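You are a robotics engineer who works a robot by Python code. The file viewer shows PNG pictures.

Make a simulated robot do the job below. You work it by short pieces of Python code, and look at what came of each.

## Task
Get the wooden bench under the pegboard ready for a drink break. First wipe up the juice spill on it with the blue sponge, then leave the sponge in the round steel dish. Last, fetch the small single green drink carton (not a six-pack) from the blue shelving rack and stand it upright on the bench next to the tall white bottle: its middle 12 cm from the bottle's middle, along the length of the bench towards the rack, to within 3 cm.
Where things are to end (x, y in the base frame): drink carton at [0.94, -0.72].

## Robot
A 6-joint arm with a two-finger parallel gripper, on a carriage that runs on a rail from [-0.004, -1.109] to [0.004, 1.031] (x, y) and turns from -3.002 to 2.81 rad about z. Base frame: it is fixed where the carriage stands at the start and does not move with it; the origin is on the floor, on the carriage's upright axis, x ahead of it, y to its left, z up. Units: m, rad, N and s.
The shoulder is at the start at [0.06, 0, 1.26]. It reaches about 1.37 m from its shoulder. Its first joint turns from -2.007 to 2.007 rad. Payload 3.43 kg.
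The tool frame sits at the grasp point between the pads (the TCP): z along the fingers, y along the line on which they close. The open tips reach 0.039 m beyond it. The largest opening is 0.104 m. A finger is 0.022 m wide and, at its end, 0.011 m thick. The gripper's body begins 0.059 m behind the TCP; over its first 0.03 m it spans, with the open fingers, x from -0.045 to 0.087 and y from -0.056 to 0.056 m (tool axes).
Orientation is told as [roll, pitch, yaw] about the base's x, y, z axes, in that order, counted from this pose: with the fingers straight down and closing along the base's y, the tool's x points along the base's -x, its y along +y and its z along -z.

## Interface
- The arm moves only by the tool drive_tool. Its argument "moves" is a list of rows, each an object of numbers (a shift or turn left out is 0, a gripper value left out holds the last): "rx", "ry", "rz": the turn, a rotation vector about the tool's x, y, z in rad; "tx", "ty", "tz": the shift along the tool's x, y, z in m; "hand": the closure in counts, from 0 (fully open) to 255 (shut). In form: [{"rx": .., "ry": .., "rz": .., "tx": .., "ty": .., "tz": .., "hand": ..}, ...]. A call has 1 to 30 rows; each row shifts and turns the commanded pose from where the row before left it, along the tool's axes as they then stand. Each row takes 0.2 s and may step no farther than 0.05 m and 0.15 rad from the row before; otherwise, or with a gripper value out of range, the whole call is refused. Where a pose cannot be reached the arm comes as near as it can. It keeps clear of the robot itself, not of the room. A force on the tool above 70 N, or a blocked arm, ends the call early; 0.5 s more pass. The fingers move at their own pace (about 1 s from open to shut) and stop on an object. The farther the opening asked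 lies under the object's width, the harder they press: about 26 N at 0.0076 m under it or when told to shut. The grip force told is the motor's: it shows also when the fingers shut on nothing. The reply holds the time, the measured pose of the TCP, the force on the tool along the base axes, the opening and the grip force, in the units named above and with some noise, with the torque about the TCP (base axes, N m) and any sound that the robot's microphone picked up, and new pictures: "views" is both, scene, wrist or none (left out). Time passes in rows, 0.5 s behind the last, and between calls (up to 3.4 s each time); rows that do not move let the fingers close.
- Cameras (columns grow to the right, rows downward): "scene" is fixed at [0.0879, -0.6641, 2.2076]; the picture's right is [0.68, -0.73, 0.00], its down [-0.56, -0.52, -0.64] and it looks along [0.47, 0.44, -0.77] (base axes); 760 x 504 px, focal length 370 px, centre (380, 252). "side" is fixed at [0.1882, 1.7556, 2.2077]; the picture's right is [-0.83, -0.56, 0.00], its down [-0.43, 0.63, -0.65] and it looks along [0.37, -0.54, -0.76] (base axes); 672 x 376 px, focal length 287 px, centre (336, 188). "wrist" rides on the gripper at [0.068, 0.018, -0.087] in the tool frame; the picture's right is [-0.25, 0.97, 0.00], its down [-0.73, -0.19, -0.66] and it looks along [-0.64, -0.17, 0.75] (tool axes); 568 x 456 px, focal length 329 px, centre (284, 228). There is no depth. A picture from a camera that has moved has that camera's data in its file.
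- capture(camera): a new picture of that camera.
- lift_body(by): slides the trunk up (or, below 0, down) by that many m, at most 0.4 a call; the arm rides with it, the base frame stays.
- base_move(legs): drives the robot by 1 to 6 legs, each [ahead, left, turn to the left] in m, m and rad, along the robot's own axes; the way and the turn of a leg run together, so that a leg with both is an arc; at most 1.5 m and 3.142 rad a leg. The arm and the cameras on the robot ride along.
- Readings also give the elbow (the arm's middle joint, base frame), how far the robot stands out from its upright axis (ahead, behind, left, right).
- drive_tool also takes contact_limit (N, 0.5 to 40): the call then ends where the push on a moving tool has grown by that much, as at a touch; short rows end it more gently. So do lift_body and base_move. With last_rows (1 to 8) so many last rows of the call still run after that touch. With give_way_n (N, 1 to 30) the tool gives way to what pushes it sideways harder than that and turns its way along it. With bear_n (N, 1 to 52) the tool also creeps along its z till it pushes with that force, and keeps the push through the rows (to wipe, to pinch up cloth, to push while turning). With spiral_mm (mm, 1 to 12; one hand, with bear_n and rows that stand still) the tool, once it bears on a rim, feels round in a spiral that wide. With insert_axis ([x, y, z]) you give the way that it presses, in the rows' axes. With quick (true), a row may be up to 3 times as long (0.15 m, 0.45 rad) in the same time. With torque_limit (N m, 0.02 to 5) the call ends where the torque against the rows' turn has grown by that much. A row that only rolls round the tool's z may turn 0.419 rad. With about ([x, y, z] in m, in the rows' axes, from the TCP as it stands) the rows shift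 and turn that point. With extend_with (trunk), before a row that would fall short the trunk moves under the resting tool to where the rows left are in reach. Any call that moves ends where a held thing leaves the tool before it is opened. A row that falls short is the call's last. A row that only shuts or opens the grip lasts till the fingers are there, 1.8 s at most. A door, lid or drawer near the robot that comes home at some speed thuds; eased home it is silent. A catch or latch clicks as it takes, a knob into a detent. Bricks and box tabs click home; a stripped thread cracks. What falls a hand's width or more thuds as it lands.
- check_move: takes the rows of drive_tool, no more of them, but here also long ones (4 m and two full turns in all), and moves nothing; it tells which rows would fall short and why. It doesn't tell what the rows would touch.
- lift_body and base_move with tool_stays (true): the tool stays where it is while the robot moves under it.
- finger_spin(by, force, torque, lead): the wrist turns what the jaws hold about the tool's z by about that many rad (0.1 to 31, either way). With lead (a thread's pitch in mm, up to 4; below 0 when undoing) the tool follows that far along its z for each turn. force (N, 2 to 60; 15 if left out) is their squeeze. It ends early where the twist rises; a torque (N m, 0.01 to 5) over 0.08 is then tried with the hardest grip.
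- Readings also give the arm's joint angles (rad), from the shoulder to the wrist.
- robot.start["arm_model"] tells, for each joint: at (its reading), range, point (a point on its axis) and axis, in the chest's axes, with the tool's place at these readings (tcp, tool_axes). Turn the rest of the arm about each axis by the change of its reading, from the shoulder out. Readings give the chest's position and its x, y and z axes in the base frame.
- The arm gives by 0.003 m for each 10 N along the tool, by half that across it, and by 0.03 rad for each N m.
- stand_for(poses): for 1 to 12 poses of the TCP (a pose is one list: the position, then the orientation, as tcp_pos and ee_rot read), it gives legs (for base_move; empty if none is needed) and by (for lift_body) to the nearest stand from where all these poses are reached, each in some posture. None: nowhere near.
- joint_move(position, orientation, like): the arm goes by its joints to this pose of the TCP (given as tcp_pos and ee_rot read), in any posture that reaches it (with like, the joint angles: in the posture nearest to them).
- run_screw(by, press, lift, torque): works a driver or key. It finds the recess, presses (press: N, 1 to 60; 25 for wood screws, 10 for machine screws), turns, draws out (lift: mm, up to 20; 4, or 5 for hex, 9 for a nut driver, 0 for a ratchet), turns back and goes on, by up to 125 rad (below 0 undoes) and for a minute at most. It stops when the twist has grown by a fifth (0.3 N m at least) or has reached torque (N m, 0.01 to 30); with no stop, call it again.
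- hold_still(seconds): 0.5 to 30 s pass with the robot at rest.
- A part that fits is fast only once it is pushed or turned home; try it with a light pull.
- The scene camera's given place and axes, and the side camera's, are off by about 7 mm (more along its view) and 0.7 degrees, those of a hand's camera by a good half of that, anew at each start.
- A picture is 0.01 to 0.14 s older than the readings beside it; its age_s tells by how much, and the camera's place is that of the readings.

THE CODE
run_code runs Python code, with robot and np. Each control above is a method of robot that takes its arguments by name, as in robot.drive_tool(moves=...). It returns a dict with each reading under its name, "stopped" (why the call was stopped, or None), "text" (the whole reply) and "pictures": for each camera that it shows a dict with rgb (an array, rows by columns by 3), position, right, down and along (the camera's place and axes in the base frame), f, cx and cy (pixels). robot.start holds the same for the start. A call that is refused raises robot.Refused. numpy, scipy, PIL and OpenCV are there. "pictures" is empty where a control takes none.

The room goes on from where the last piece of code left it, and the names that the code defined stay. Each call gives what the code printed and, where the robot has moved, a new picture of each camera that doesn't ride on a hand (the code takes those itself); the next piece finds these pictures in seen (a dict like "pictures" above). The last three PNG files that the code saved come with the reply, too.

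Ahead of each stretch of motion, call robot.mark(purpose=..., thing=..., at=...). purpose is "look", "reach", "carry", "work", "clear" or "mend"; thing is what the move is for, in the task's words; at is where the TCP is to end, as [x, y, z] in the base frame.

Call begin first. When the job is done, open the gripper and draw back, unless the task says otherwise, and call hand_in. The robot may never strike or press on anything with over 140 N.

Request:
begin()

```text
The code runs in /workdir/runs/start0.
clock: 0.0
tcp_pos: [0.9785, -0.1342, 1.1009]
ee_rot: [0.0, 0.001, 0.0]
ft_force: [-0.3, -0.2, 0.3]
moment: [0.0, 0.0, 0.01]
width: 0.104
finger_force: 0.1
joint angles: [0.145, 0.944, 0.0, 1.463, 0.0, 0.735, -0.145]
elbow: [0.6425, -0.0847, 1.6295]
trunk travel left (down, up): [-0.875, 0.115]
robot x, y, heading: [-0.0002, 0.0004, 0.004]
stands out: [1.044, 0.247, 1.261, 1.34]
chest position: [-0.0001, -0.0002, 1.2595]
chest axes: [[1.0, 0.0, 0.0], [0.0, 1.0, 0.0], [0.0, 0.0, 1.0]]
at 0 s; pictures: scene, side
```

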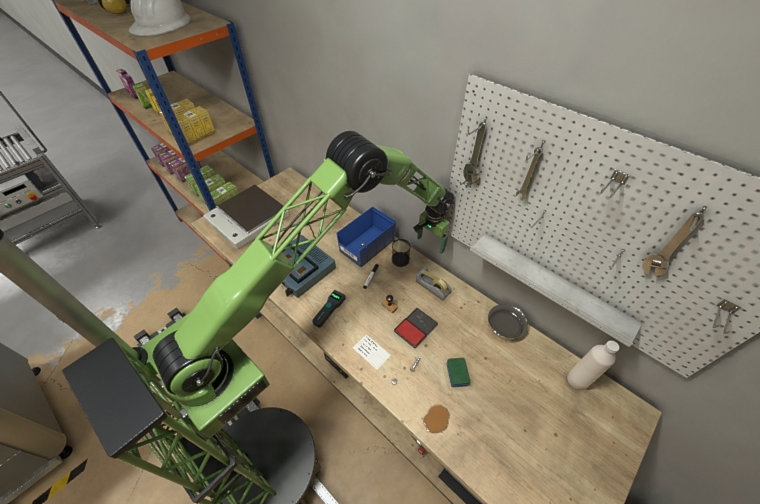

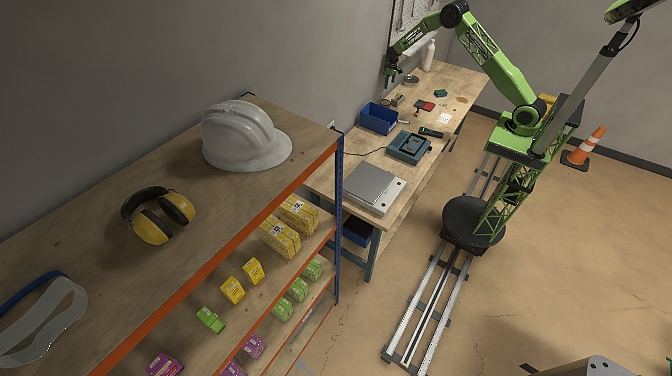

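```python
import json
from PIL import Image
s=robot.start
print(s.keys())
print(s['arm_model'])
print(s['text'])
P={}
for c in ['scene','side','wrist']:
    r=robot.capture(camera=c)
    p=r['pictures'][c]; P[c]=p
    print(c,{k:v for k,v in p.items() if k!='rgb'})
    im=Image.fromarray(p['rgb']); im.resize((im.width*2,im.height*2),Image.LANCZOS).save(f'{c}0.png')
```

```text
dict_keys(['stopped', 'text', 'clock', 'tcp_pos', 'ee_rot', 'ft_force', 'moment', 'width', 'finger_force', 'joint angles', 'elbow', 'trunk travel left (down, up)', 'robot x, y, heading', 'stands out', 'chest position', 'chest axes', 'pictures', 'arm_model'])
{'at': [0.14416, 0.94457, 0.0, 1.46311, 0.0, 0.73391, -0.14416], 'range': [[-1.95477, 1.95477], [-0.31416, 2.70526], [0.0, 0.0], [0.03491, 2.56563], [-2.86234, 2.86234], [-2.00713, 2.00713], [-3.00197, 3.00197]], 'point': [[0.06, 0.0, -0.1], [0.06, 0.0, 0.0], [0.226, -0.0241, 0.1213], [0.6402, -0.0843, 0.3668], [0.7719, -0.1034, 0.2886], [0.9792, -0.1335, 0.0563], [0.9792, -0.1335, -0.0137]], 'axis': [[0.0, 0.0, -1.0], [0.1437, 0.9896, 0.0], [0.0, 0.0, 0.0], [0.1437, 0.9896, 0.0], [0.6628, -0.0963, -0.7426], [0.1437, 0.9896, 0.0], [-0.0001, 0.0, -1.0]], 'slides': [False, False, False, False, False, False, False], 'tcp': [0.9791, -0.1335, -0.1582], 'tool_axes': [[-1.0, 0.0, 0.0001], [0.0, 1.0, 0.0], [-0.0001, 0.0, -1.0]]}
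clock: 0.0
tcp_pos: [0.9785, -0.1342, 1.1009]
ee_rot: [0.0, 0.001, 0.0]
ft_force: [-0.3, -0.2, 0.3]
moment: [0.0, 0.0, 0.01]
width: 0.104
finger_force: 0.1
joint angles: [0.145, 0.944, 0.0, 1.463, 0.0, 0.735, -0.145]
elbow: [0.6425, -0.0847, 1.6295]
trunk travel left (down, up): [-0.875, 0.115]
robot x, y, heading: [-0.0002, 0.0004, 0.004]
stands out: [1.044, 0.247, 1.261, 1.34]
chest position: [-0.0001, -0.0002, 1.2595]
chest axes: [[1.0, 0.0, 0.0], [0.0, 1.0, 0.0], [0.0, 0.0, 1.0]]
scene {'position': array([ 0.0879, -0.6641,  2.2076]), 'right': array([ 0.6812, -0.7321,  0.    ]), 'down': array([-0.5621, -0.523 , -0.6407]), 'along': array([ 0.469 ,  0.4364, -0.7678]), 'f': 370.4, 'cx': 380.0, 'cy': 252.0, 'age_s': 0.087}
side {'position': array([0.1882, 1.7556, 2.2077]), 'right': array([-0.8262, -0.5634,  0.    ]), 'down': array([-0.4264,  0.6253, -0.6536]), 'along': array([ 0.3683, -0.54  , -0.7568]), 'f': 286.7, 'cx': 336.0, 'cy': 188.0, 'age_s': 0.069}
wrist {'position': array([ 0.9116, -0.1151,  1.1891]), 'right': array([0.2525, 0.9676, 0.0019]), 'down': array([ 0.7286, -0.1913,  0.6576]), 'along': array([ 0.6367, -0.1646, -0.7533]), 'f': 329.1, 'cx': 284.0, 'cy': 228.0, 'age_s': 0.053}
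at 0 s; pictures: scene0.png, side0.png, wrist0.png
```

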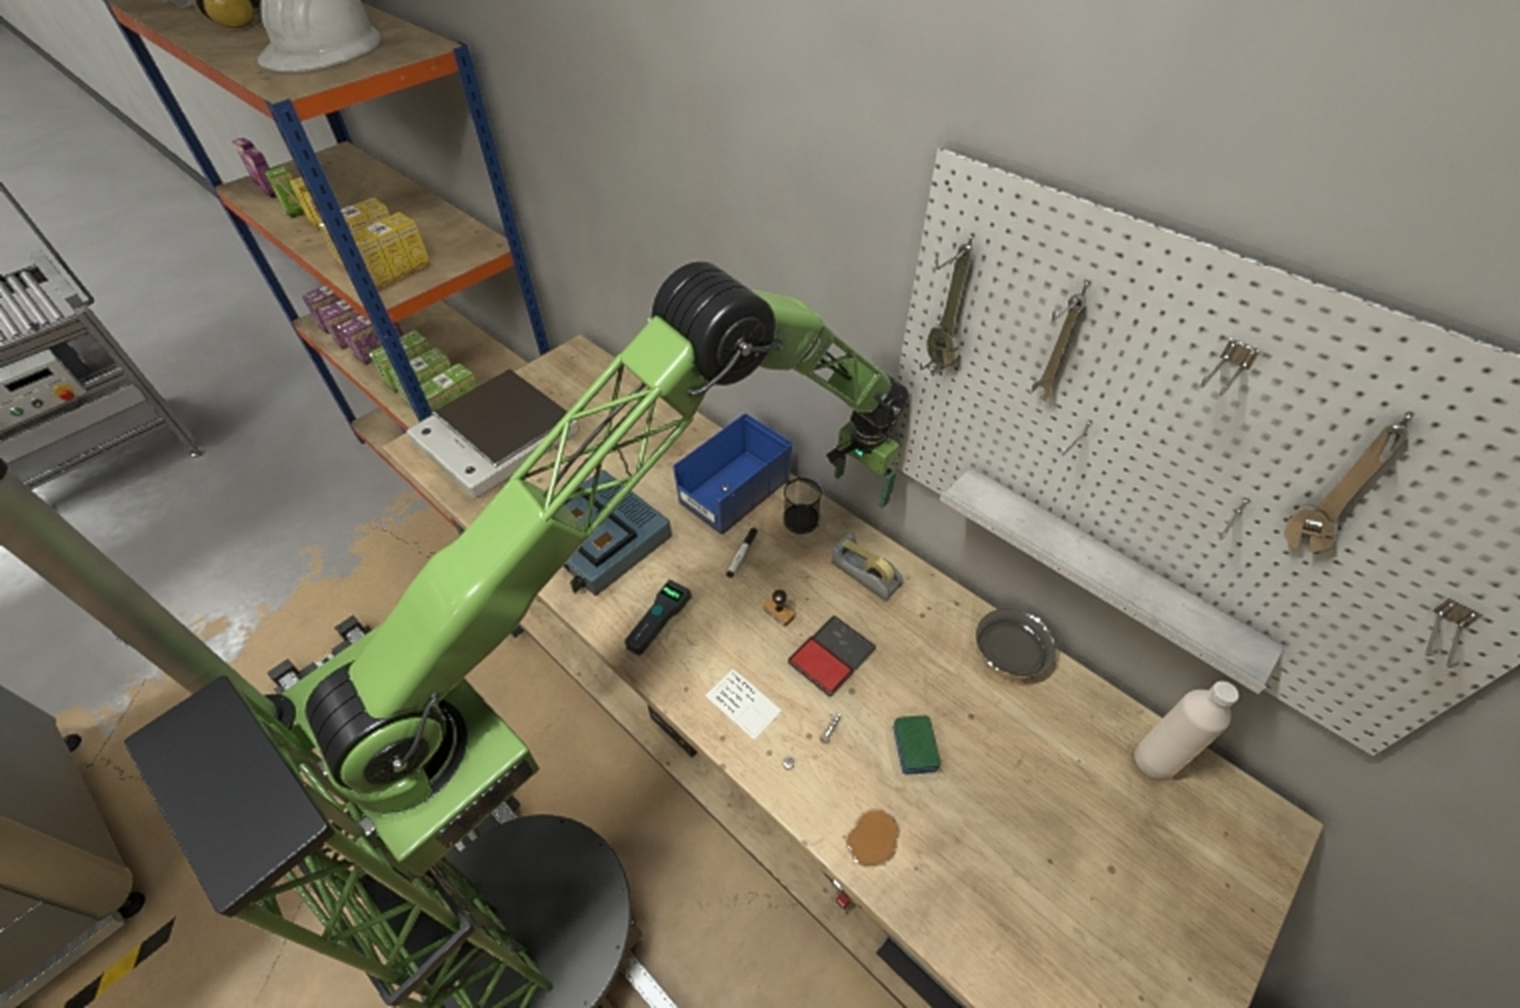

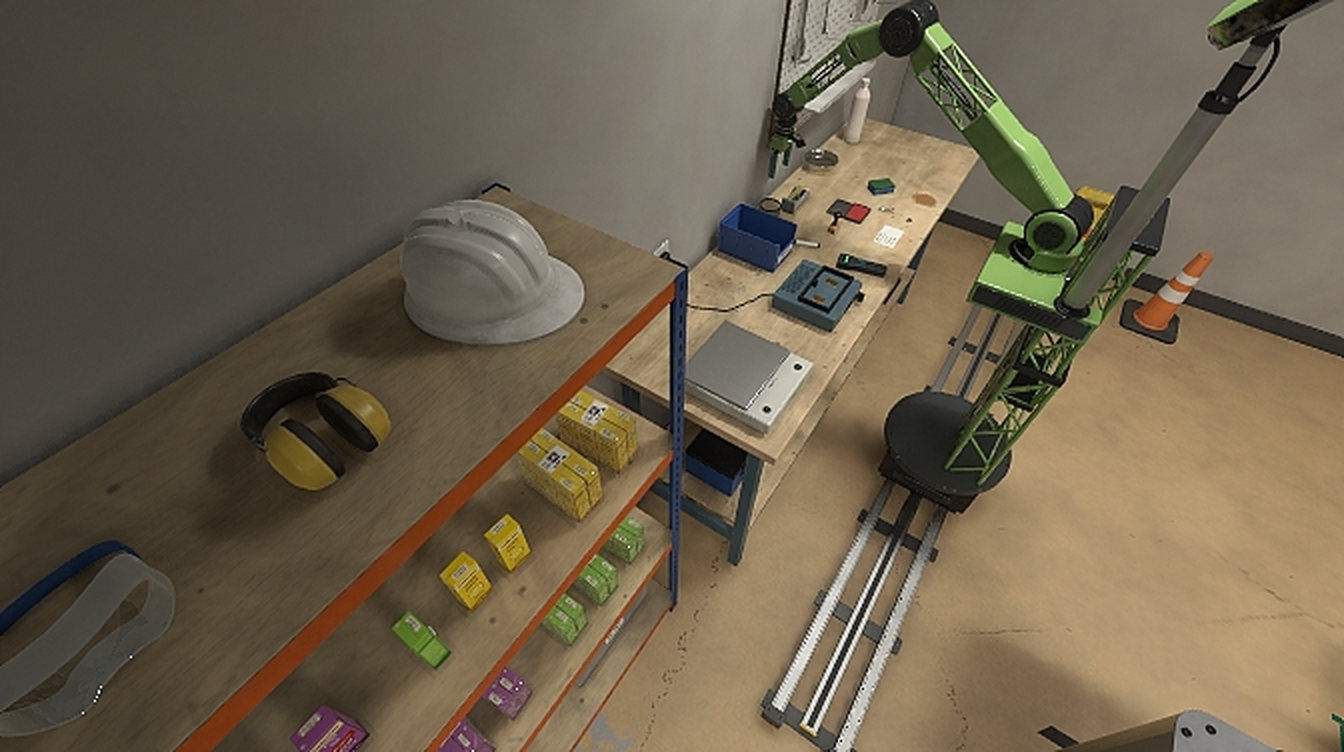

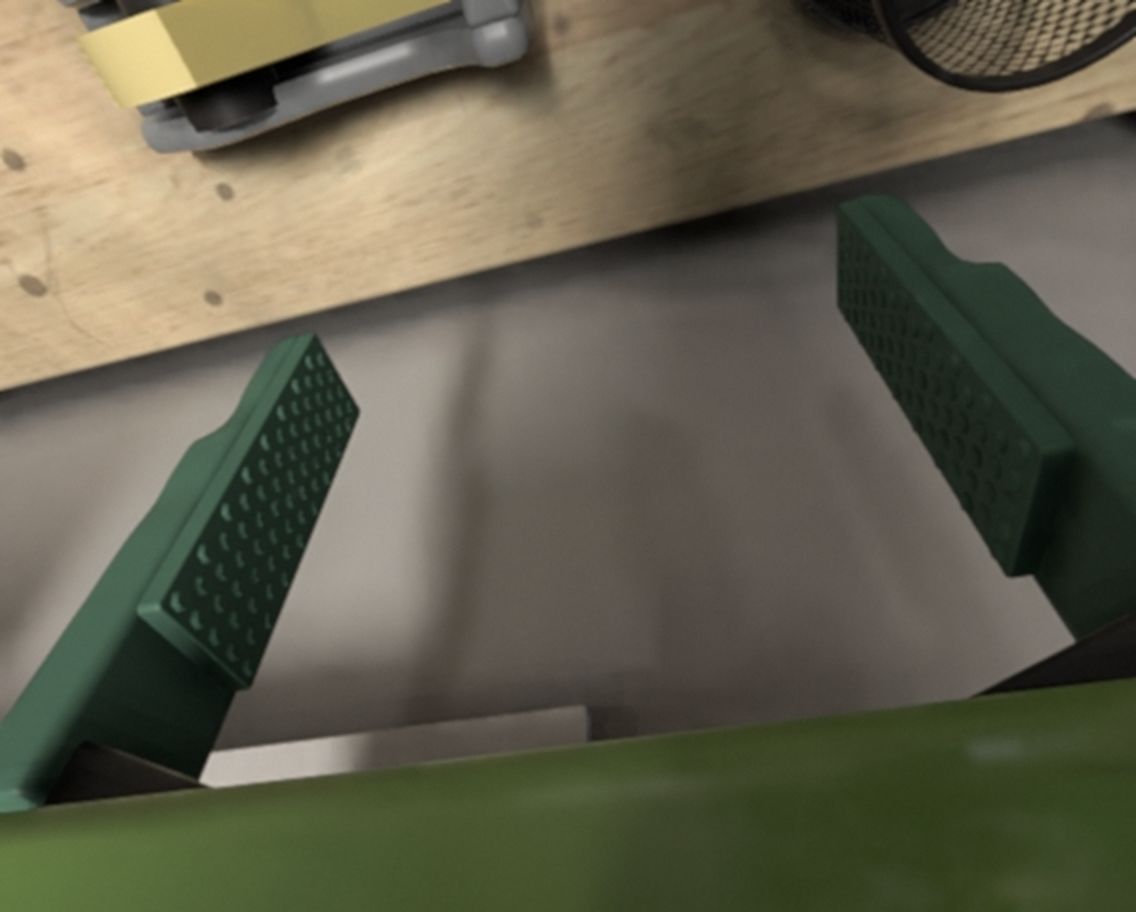

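```python
def ray(p,u,v):
    d=p['along']+p['right']*(u-p['cx'])/p['f']+p['down']*(v-p['cy'])/p['f']
    return np.array(p['position']),d/np.linalg.norm(d)
def onz(p,u,v,z):
    o,d=ray(p,u,v); return o+d*(z-o[2])/d[2]
def tri(*obs):
    A=np.zeros((3,3));b=np.zeros(3);rs=[]
    for p,u,v in obs:
        o,d=ray(p,u,v);M=np.eye(3)-np.outer(d,d);A+=M;b+=M@o;rs.append((M,o))
    x=np.linalg.solve(A,b)
    return x,[round(float(np.linalg.norm(M@(x-o))),4) for M,o in rs]
def proj(p,x):
    d=np.array(x)-p['position'];z=d@p['along']
    return np.array([p['cx']+p['f']*(d@p['right'])/z,p['cy']+p['f']*(d@p['down'])/z])
from PIL import ImageDraw
def crop(p,box,k,name,grid=10,pts=()):
    im=Image.fromarray(p['rgb']).crop(box); im=im.resize((im.width*k,im.height*k),Image.BICUBIC)
    d=ImageDraw.Draw(im)
    if grid:
        for u in range((box[0]//grid+1)*grid,box[2],grid):
            d.line([((u-box[0])*k,0),((u-box[0])*k,8)],fill='yellow'); d.text(((u-box[0])*k+2,8),str(u),fill='yellow')
        for v in range((box[1]//grid+1)*grid,box[3],grid):
            d.line([(0,(v-box[1])*k),(8,(v-box[1])*k)],fill='yellow'); d.text((10,(v-box[1])*k-5),str(v),fill='yellow')
    for u,v in pts:
        x=(u-box[0])*k;y=(v-box[1])*k
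        d.line([(x-5,y),(x+5,y)],fill='red');d.line([(x,y-5),(x,y+5)],fill='red')
    im.save(name)
np.set_printoptions(precision=4,suppress=True)
def avg(c,n=6):
    ps=[robot.capture(camera=c)['pictures'][c] for i in range(n)]
    p=dict(ps[-1]); p['rgb']=np.mean([q['rgb'] for q in ps],0).round().astype(np.uint8); return p
S0=avg('scene');D0=avg('side')
crop(S0,(380,290,680,460),5,'a.png',20)
crop(D0,(380,30,500,140),10,'b.png')
crop(D0,(130,180,350,376),6,'c.png',20)
```

```text
at 0 s; pictures: a.png, b.png, c.png
```

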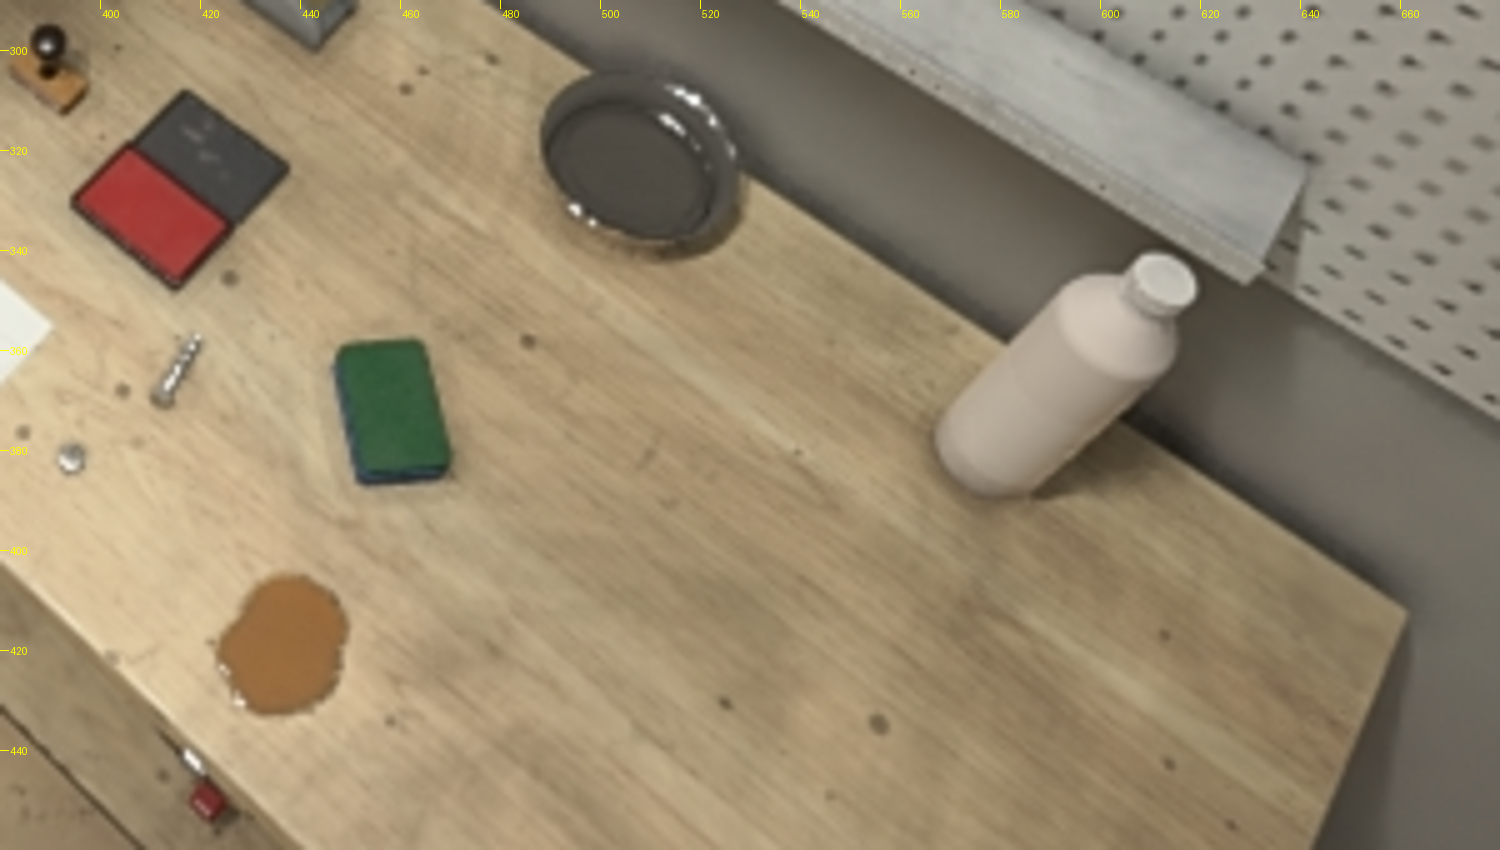

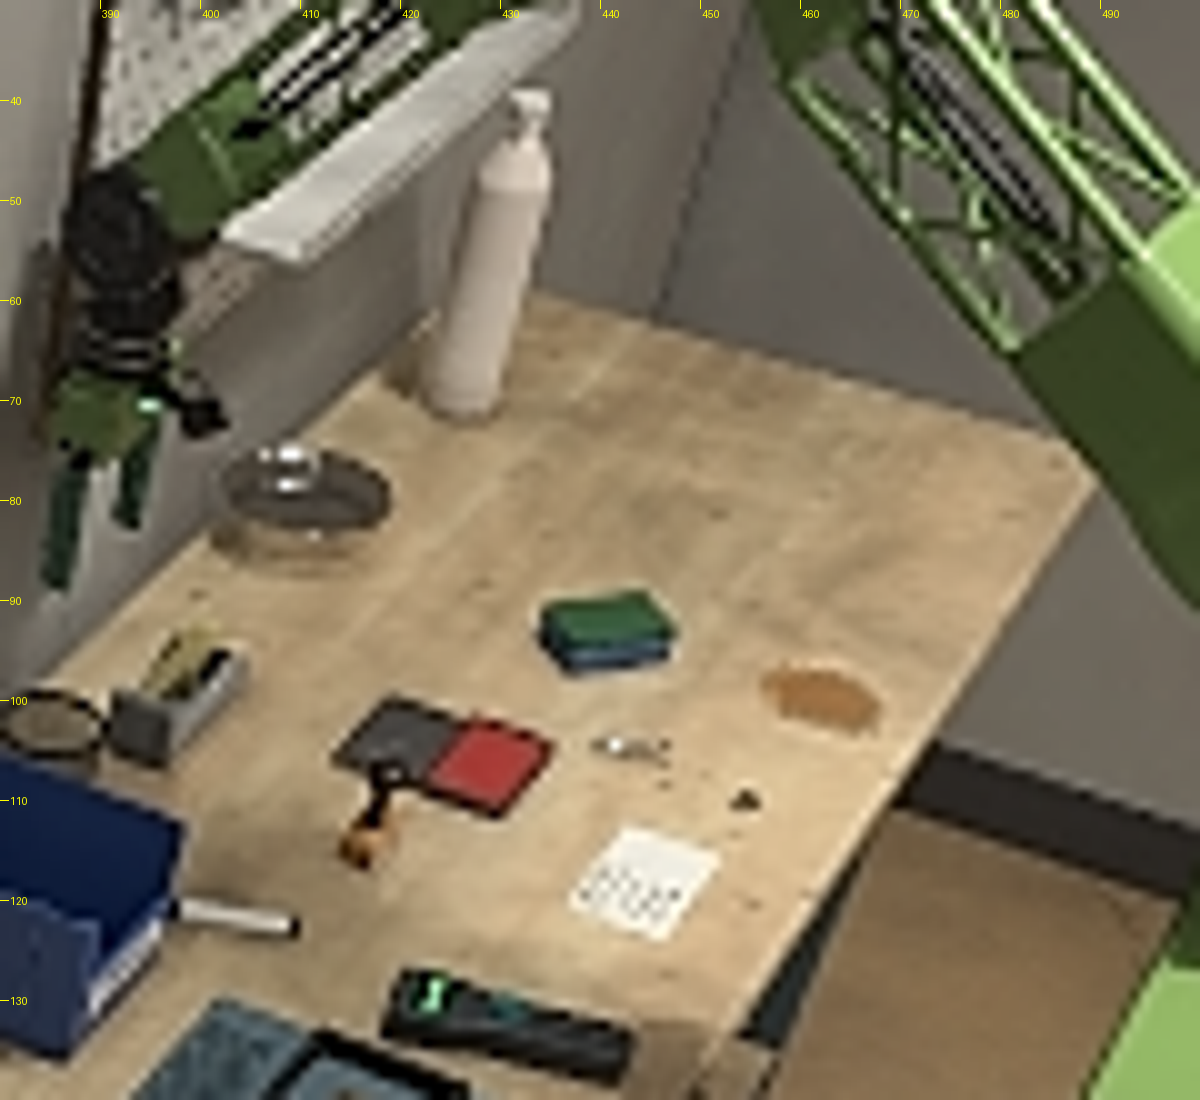

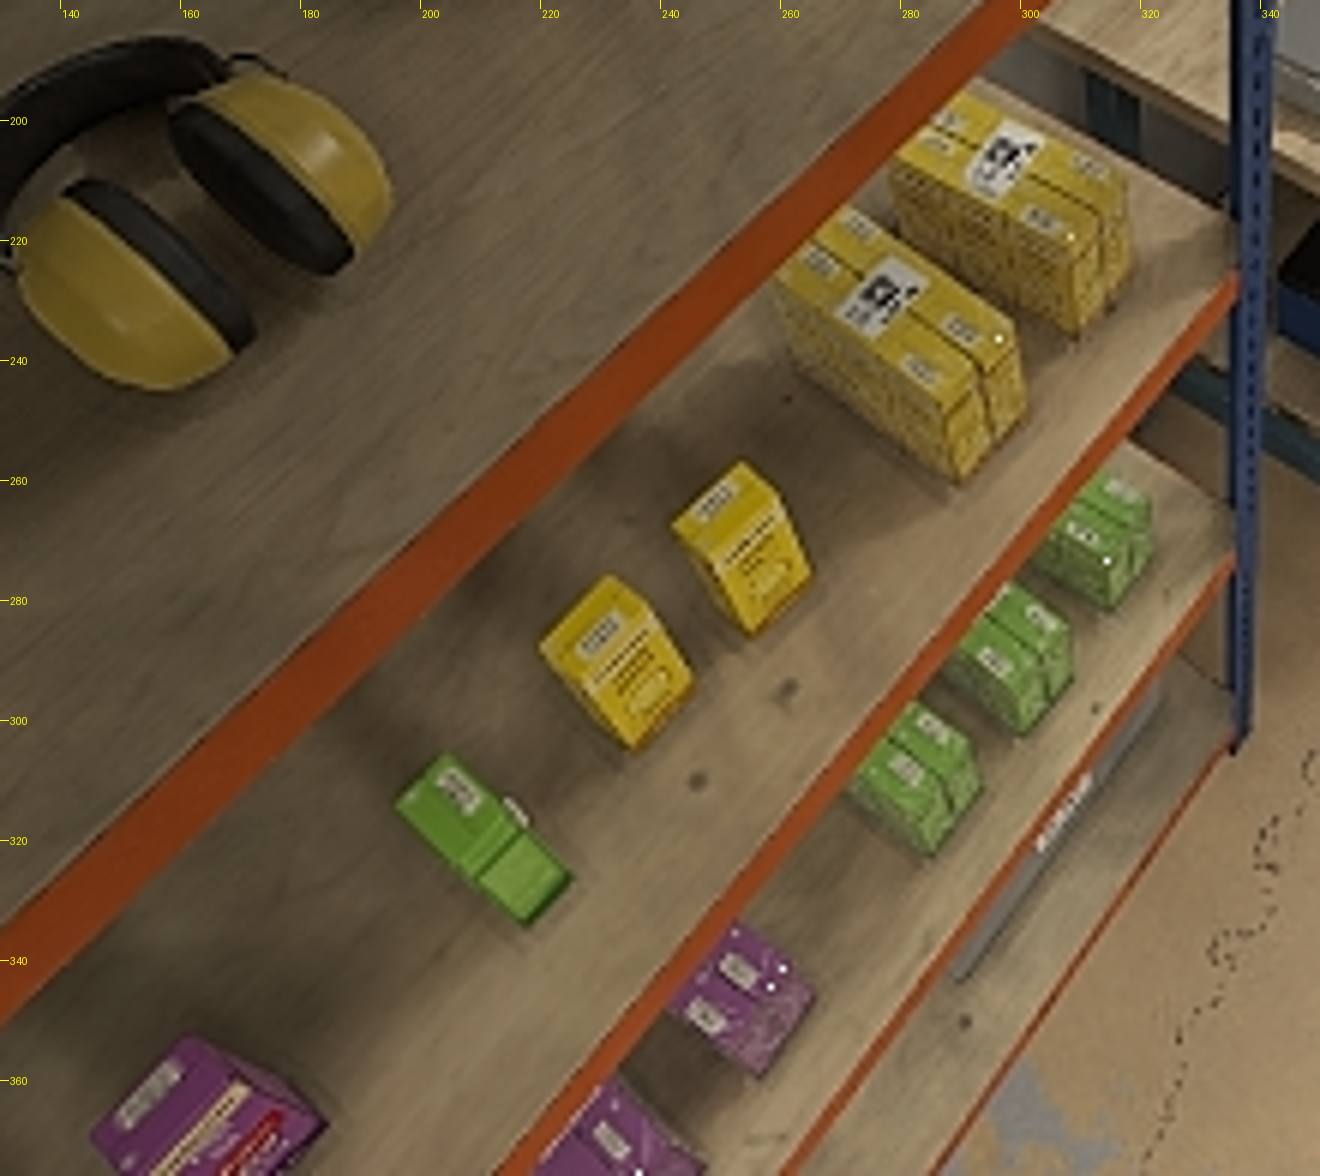

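```python
W0=P['wrist']
for n,a,b in [('spill',(436.5,419),(462,100)),('nut',(394.3,381.6),(454.5,110)),('sponge top',(458.5,371.5),(440.6,91.7)),('bottle top',(612.5,346),(433,39.5)),('paper',(371.5,351),(444.5,118.3)),('redpad',(410.5,332.5),(429,106)),('dish',(508,321.5),(410.5,79)),('benchcorner',(291,167.5),(303,184))]:
    print(n,tri((S0,*a),(D0,*b)))
crop(S0,(100,0,300,230),6,'a.png',20)
crop(S0,(110,60,180,130),16,'b.png',10)
crop(D0,(290,100,450,290),7,'c.png',10)
```

```text
spill (array([ 0.4977, -0.5535,  0.893 ]), [0.0118, 0.0118])
nut (array([ 0.4962, -0.3669,  0.9003]), [0.0141, 0.0141])
sponge top (array([ 0.6736, -0.5156,  0.9243]), [0.0154, 0.0154])
bottle top (array([ 0.9416, -0.8391,  1.1715]), [0.011, 0.011])
paper (array([ 0.5248, -0.2252,  0.8954]), [0.0126, 0.0126])
redpad (array([ 0.6792, -0.2876,  0.9105]), [0.0139, 0.0139])
dish (array([ 0.9618, -0.5416,  0.9364]), [0.0137, 0.0137])
benchcorner (array([1.0168, 0.8986, 0.8815]), [0.0033, 0.0033])
at 0 s; pictures: a.png, b.png, c.png
```

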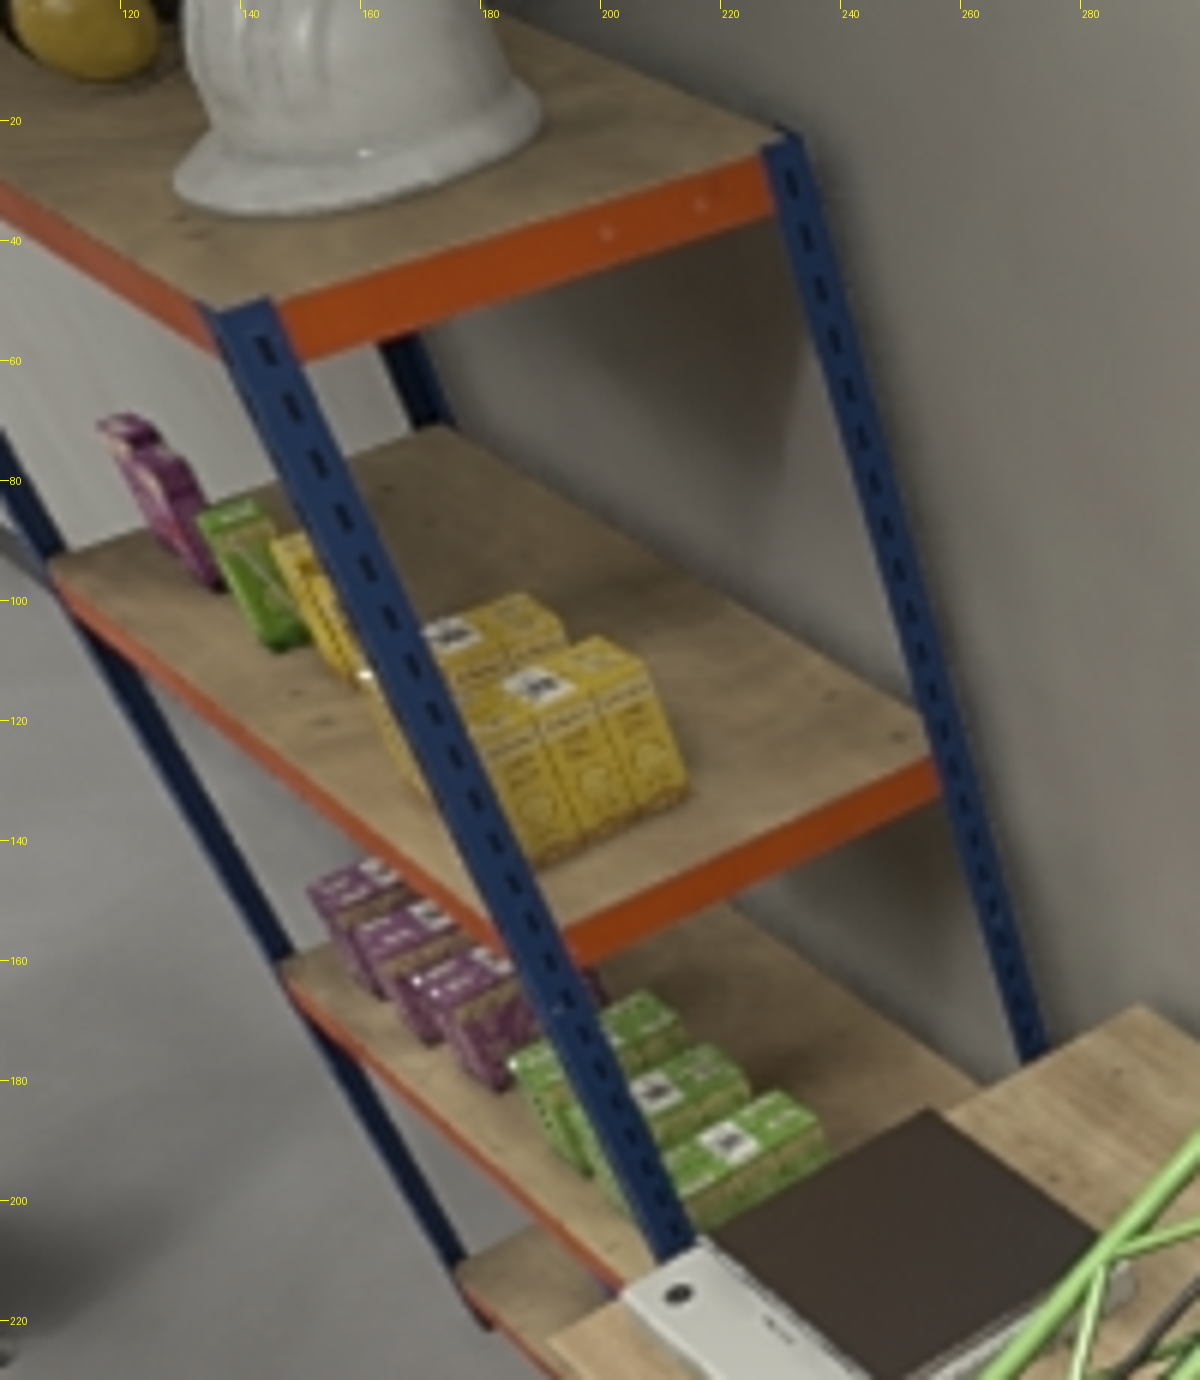

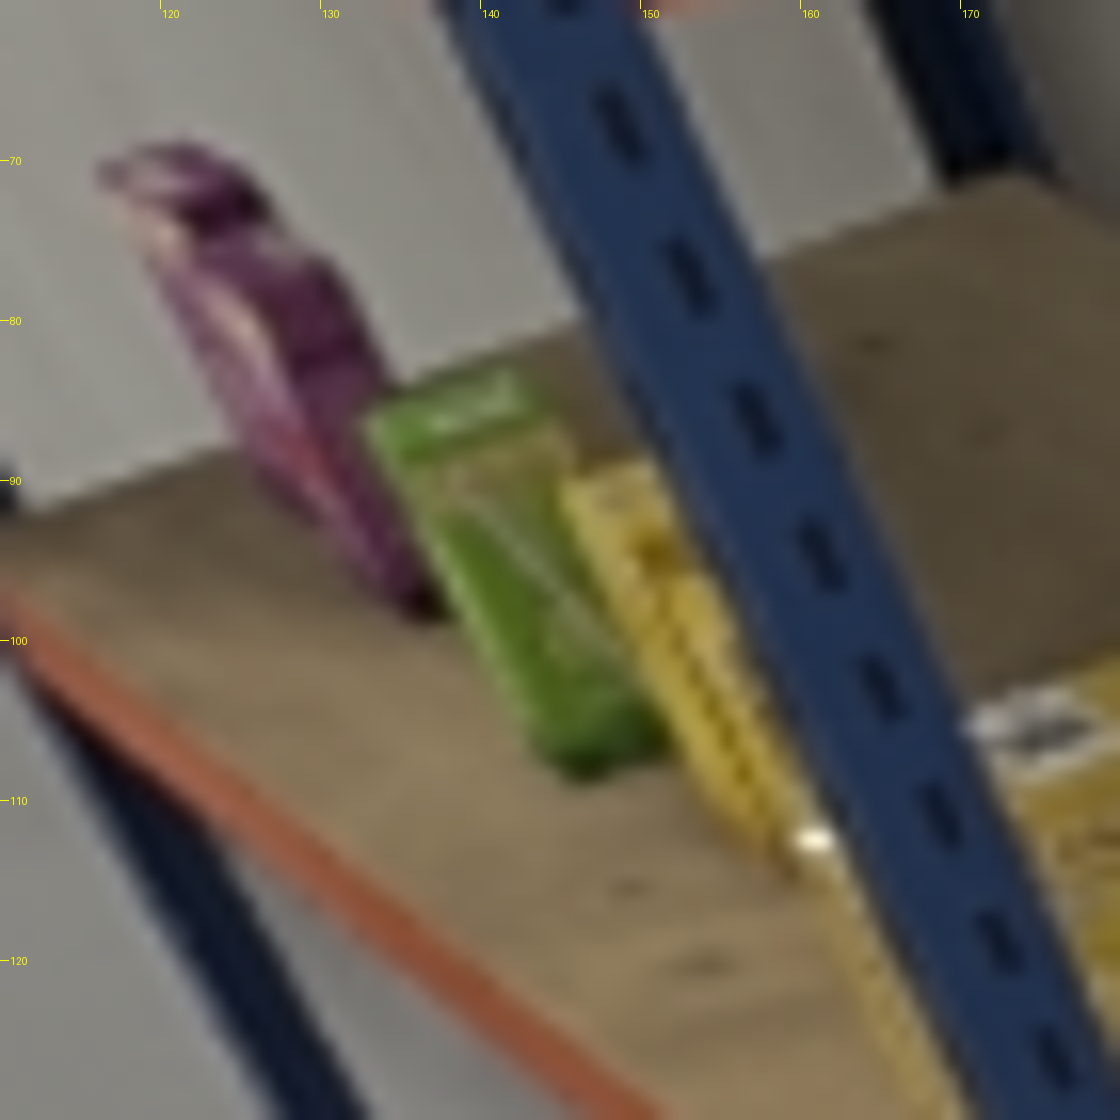

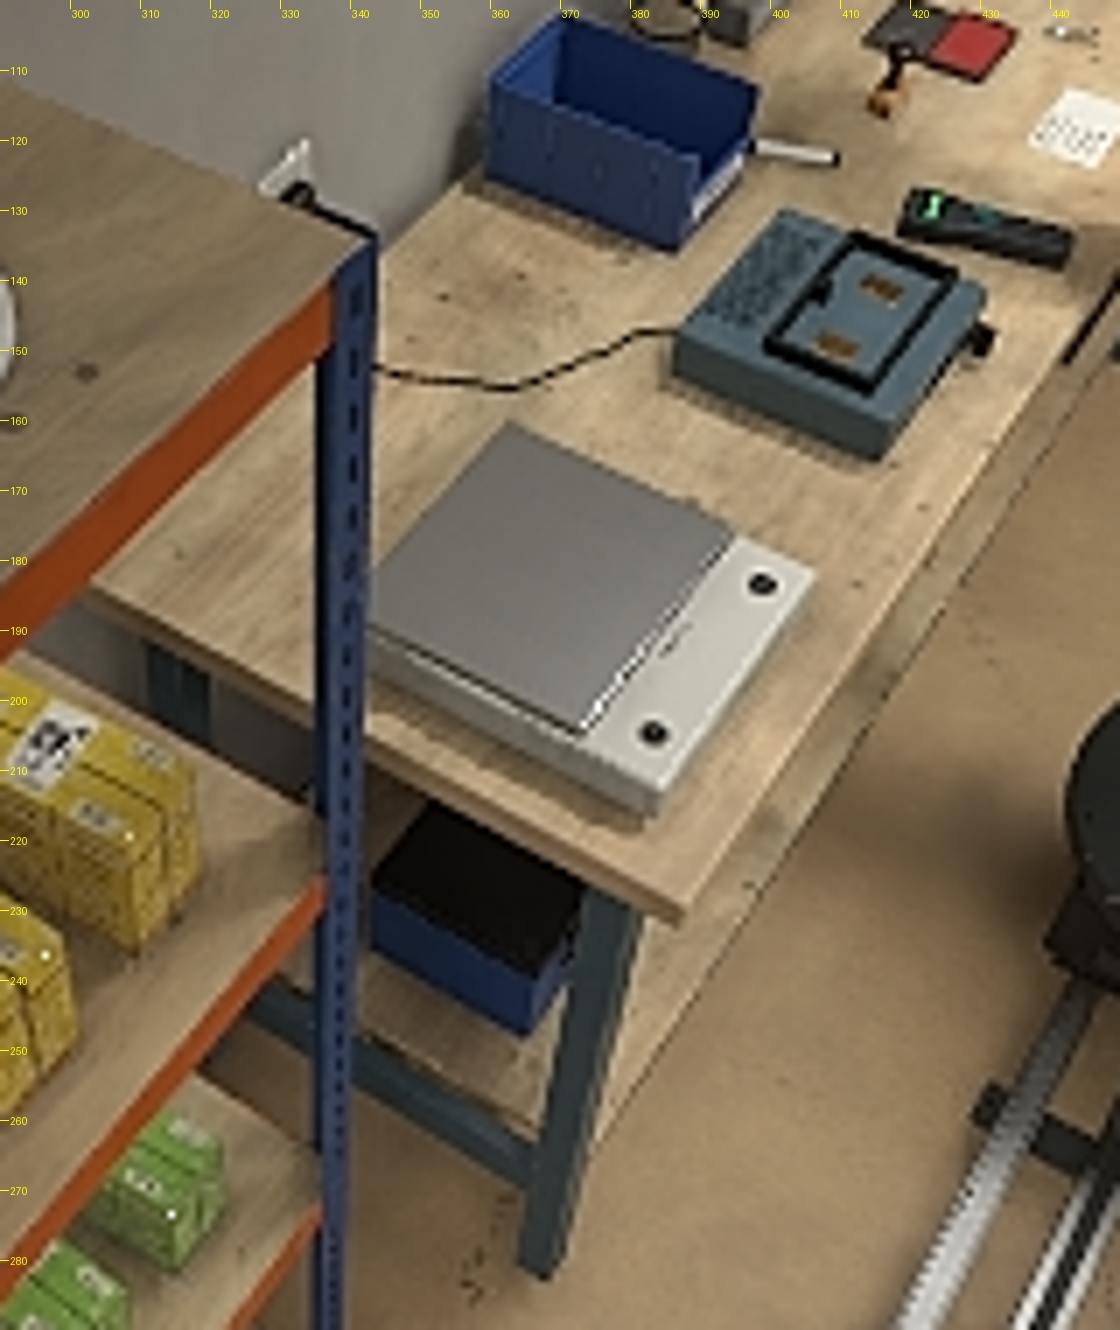

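```python
crop(S0,(415,345,485,440),12,'a.png',10)
crop(S0,(400,180,500,300),9,'b.png',10,pts=[proj(S0,[0.9785,-0.1342+s*0.057,1.1009-0.039]) for s in (-1,1)])
crop(D0,(185,295,235,345),20,'c.png',5)
print([proj(D0,[0.9785,-0.1342+s*0.057,1.1009-0.039]) for s in (-1,1)])
zb=0.895
for n,uv in [('c1',(447,358)),('c2',(464.5,357.3)),('c3',(470.3,384)),('c4',(451.5,385))]: print(n,onz(S0,*uv,zb+0.03))
for n,uv in [('bench fr',(380,402)),('bench fr',(440,459)),('corner',(661.5,412)),('back',(478,290.5)),('right',(642,459))]: print(n,onz(S0,*uv,zb))
print('ledge',tri((S0,470,249.5),(D0,410,56)))
print('ledge back',tri((S0,487,235),(D0,402,53.5)))
print('carton top',tri((S0,138.8,85.8),(D0,205.8,314.8)))
print('carton bottom',tri((S0,146.5,108.7),(D0,225.3,326.3)))
print('rack top corner',tri((S0,137.5,51.5),(D0,343.3,134)))
print('rack top back corner',tri((S0,233,22.5),(D0,247.5,91.5)))
```

```text
[array([393.5976,  83.4891]), array([386.6754,  90.0087])]
c1 [ 0.6696 -0.456   0.925 ]
c2 [ 0.7152 -0.5011  0.925 ]
c3 [ 0.6477 -0.572   0.925 ]
c4 [ 0.6003 -0.5262  0.925 ]
bench fr [ 0.3963 -0.3771  0.895 ]
bench fr [ 0.3971 -0.6343  0.895 ]
corner [ 1.0227 -1.0988  0.895 ]
back [ 1.0173 -0.3678  0.895 ]
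right [ 0.8302 -1.0998  0.895 ]
ledge (array([ 0.9281, -0.3239,  1.2246]), [0.0141, 0.0141])
ledge back (array([ 1.0071, -0.3339,  1.2294]), [0.0022, 0.0022])
carton top (array([0.6921, 1.7488, 1.2086]), [0.0232, 0.0232])
carton bottom (array([0.6688, 1.7344, 1.0832]), [0.0224, 0.0224])
rack top corner (array([0.5853, 1.1124, 1.5923]), [0.015, 0.015])
rack top back corner (array([1.0264, 1.1168, 1.596 ]), [0.0204, 0.0204])
at 0 s; pictures: a.png, b.png, c.png
```

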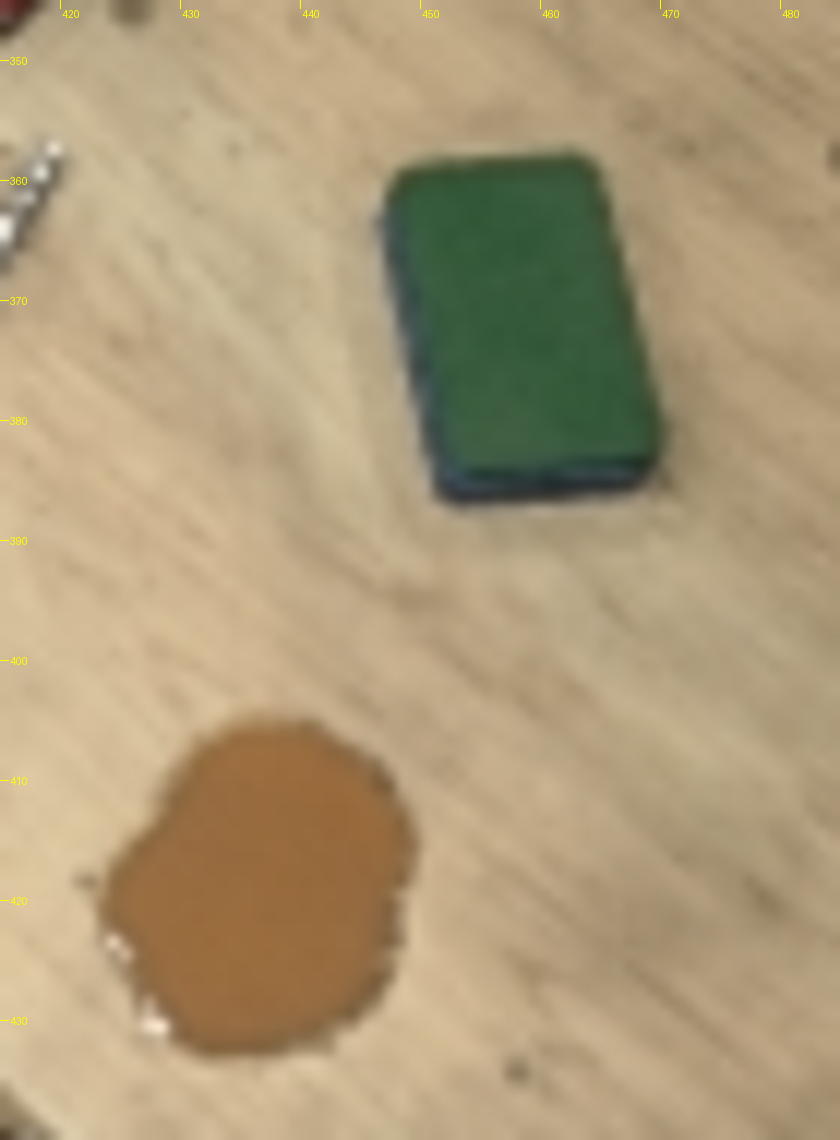

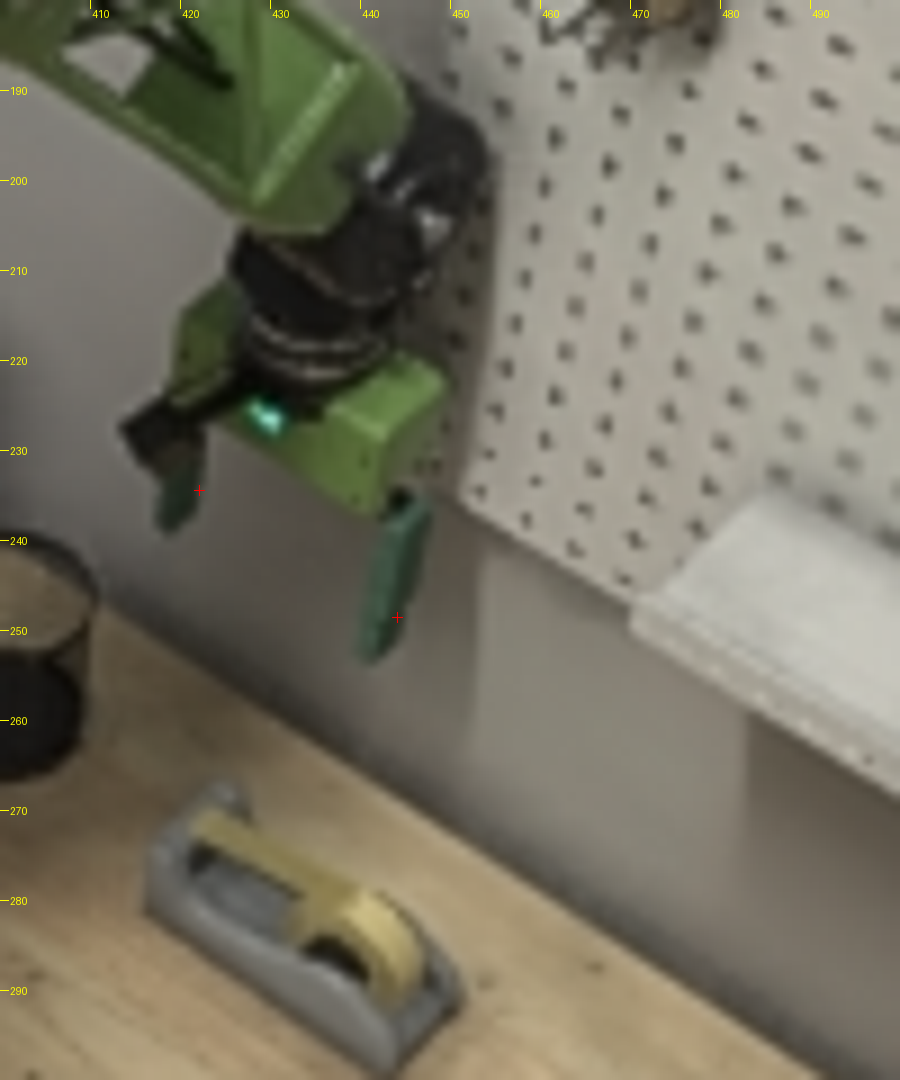

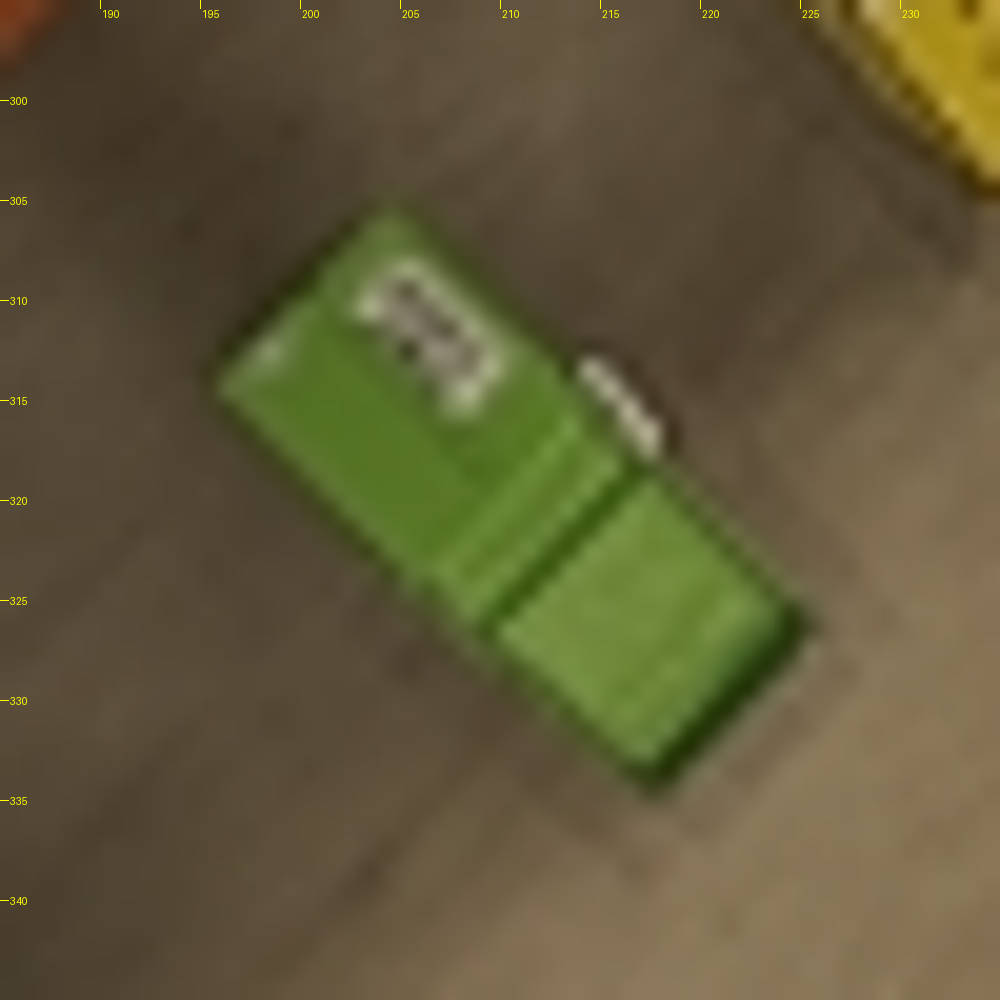

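```python
from scipy.optimize import least_squares
from scipy.spatial.transform import Rotation as Rot
def corr(p,c):
    q=dict(p);R=Rot.from_rotvec(c[:3]).as_matrix()
    for k in('right','down','along'):q[k]=R@p[k]
    q['position']=p['position']+c[3:6];return q
known=[([0.9785,-0.1342+0.057,1.0619],(418.8,238.5),(392.8,82.7)),([0.9785,-0.1342-0.057,1.0619],(441.2,253),(385.5,88.8))]
flat=[((436.5,419),(462,100)),((394.3,381.6),(454.5,110)),((371.5,351),(444.5,118.3)),((290,167.3),(302.5,183)),((191.3,223),(387.3,229.3)),((525,430.5),(451.8,81.3)),((485.5,358.3),(428.3,88.3)),((478.3,301.8),(399.5,89.3))]
free=[((612.5,346),(433,39.5)),((138.8,85.8),(205.8,314.8)),((146.5,108.7),(225.3,326.3)),((137.5,51.5),(343.3,134)),((233,22.5),(247.5,91.5)),((213,215.7),(383.3,204.7)),((254.5,184.5),(362.5,160))][:6]
def res(x,show=False):
    a=corr(S0,x[:6]);b=corr(D0,x[6:12]);r=[]
    for X,u,v in known: r+=list((proj(a,X)-u)/0.6)+list((proj(b,X)-v)/0.6)
    for i,(u,v) in enumerate(flat+free):
        X,_=tri((a,*u),(b,*v))
        if i<len(flat):X[2]=x[12]
        e=list((proj(a,X)-u)/0.8)+list((proj(b,X)-v)/0.8); r+=e
        if show: print(X,np.array(e))
    for o in(0,6): r+=list(x[o:o+3]/0.008)+list(x[o+3:o+6]/0.006)
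    return np.array(r)
sol=least_squares(res,np.r_[np.zeros(12),0.89],loss='soft_l1');print(sol.x);res(sol.x,True)
cS=sol.x[:6];cD=sol.x[6:12];Sc=corr(S0,cS);Dc=corr(D0,cD);zb=sol.x[12]
for n,uv in [('c1',(447.3,358.6)),('c2',(464.7,357.3)),('c3',(470.6,383)),('c4',(452,384))]: print(n,onz(Sc,*uv,zb+0.03))
for n,uv in [('bench fr',(380,402)),('bench fr',(440,459)),('corner',(661.5,412)),('back',(478,290.5)),('right',(642,459)),('spill',(436.5,419))]: print(n,onz(Sc,*uv,zb))
print('ledge',tri((Sc,470,249.5),(Dc,410,56)),tri((Sc,487,235),(Dc,402,53.5)))
print('dish',tri((Sc,508,321.5),(Dc,410.5,79)))
```

```text
[ 0.0061 -0.0093 -0.0083  0.0023 -0.0008  0.0013  0.0004  0.004  -0.0007
 -0.0009  0.0004 -0.0013  0.8983]
[ 0.5014 -0.5493  0.8983] [ 0.0103 -0.1628  0.0814 -0.4931]
[ 0.5007 -0.3626  0.8983] [ 0.174   0.388  -0.1168  0.7008]
[ 0.5299 -0.221   0.8983] [-0.2806  0.3912 -0.1923 -0.1085]
[1.0252 0.9001 0.8983] [-1.7971  1.8691 -1.8716 -2.382 ]
[0.4239 0.9102 0.8983] [ 0.2881 -0.5273  0.4243  0.1084]
[ 0.6708 -0.7867  0.8983] [ 0.3604 -0.4041  0.1438 -0.0482]
[ 0.7975 -0.5551  0.8983] [-0.0695  0.1838 -0.0513  0.1252]
[ 0.993  -0.3989  0.8983] [ 0.1157 -0.0159  0.0499  0.2622]
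[ 0.9438 -0.8404  1.1725] [ 0.0183  0.0286 -0.0152 -0.0216]
[0.7042 1.749  1.2201] [ 0.1475 -0.188   0.3117  0.3111]
[0.6807 1.7346 1.096 ] [-0.0147  0.0051 -0.      0.0083]
[0.5949 1.1128 1.5991] [-0.2914  0.4236 -0.3957 -0.4697]
[1.039  1.1123 1.6018] [ 0.1362 -0.6517  0.401   0.6525]
[0.5072 0.815  0.9499] [ 0.2822 -0.2284  0.2564  0.1913]
c1 [ 0.6866 -0.4553  0.9283]
c2 [ 0.7337 -0.4993  0.9283]
c3 [ 0.668  -0.5682  0.9283]
c4 [ 0.6212 -0.5224  0.9283]
bench fr [ 0.4139 -0.372   0.8983]
bench fr [ 0.4121 -0.6298  0.8983]
corner [ 1.0365 -1.1008  0.8983]
back [ 1.0404 -0.3665  0.8983]
right [ 0.8424 -1.0996  0.8983]
spill [ 0.5009 -0.5496  0.8983]
ledge (array([ 0.9326, -0.3253,  1.2271]), [0.001, 0.001]) (array([ 1.0113, -0.336 ,  1.2323]), [0.0112, 0.0112])
dish (array([ 0.9657, -0.5415,  0.9387]), [0.0, 0.0])
at 0 s; pictures: none, as the robot has not moved
```

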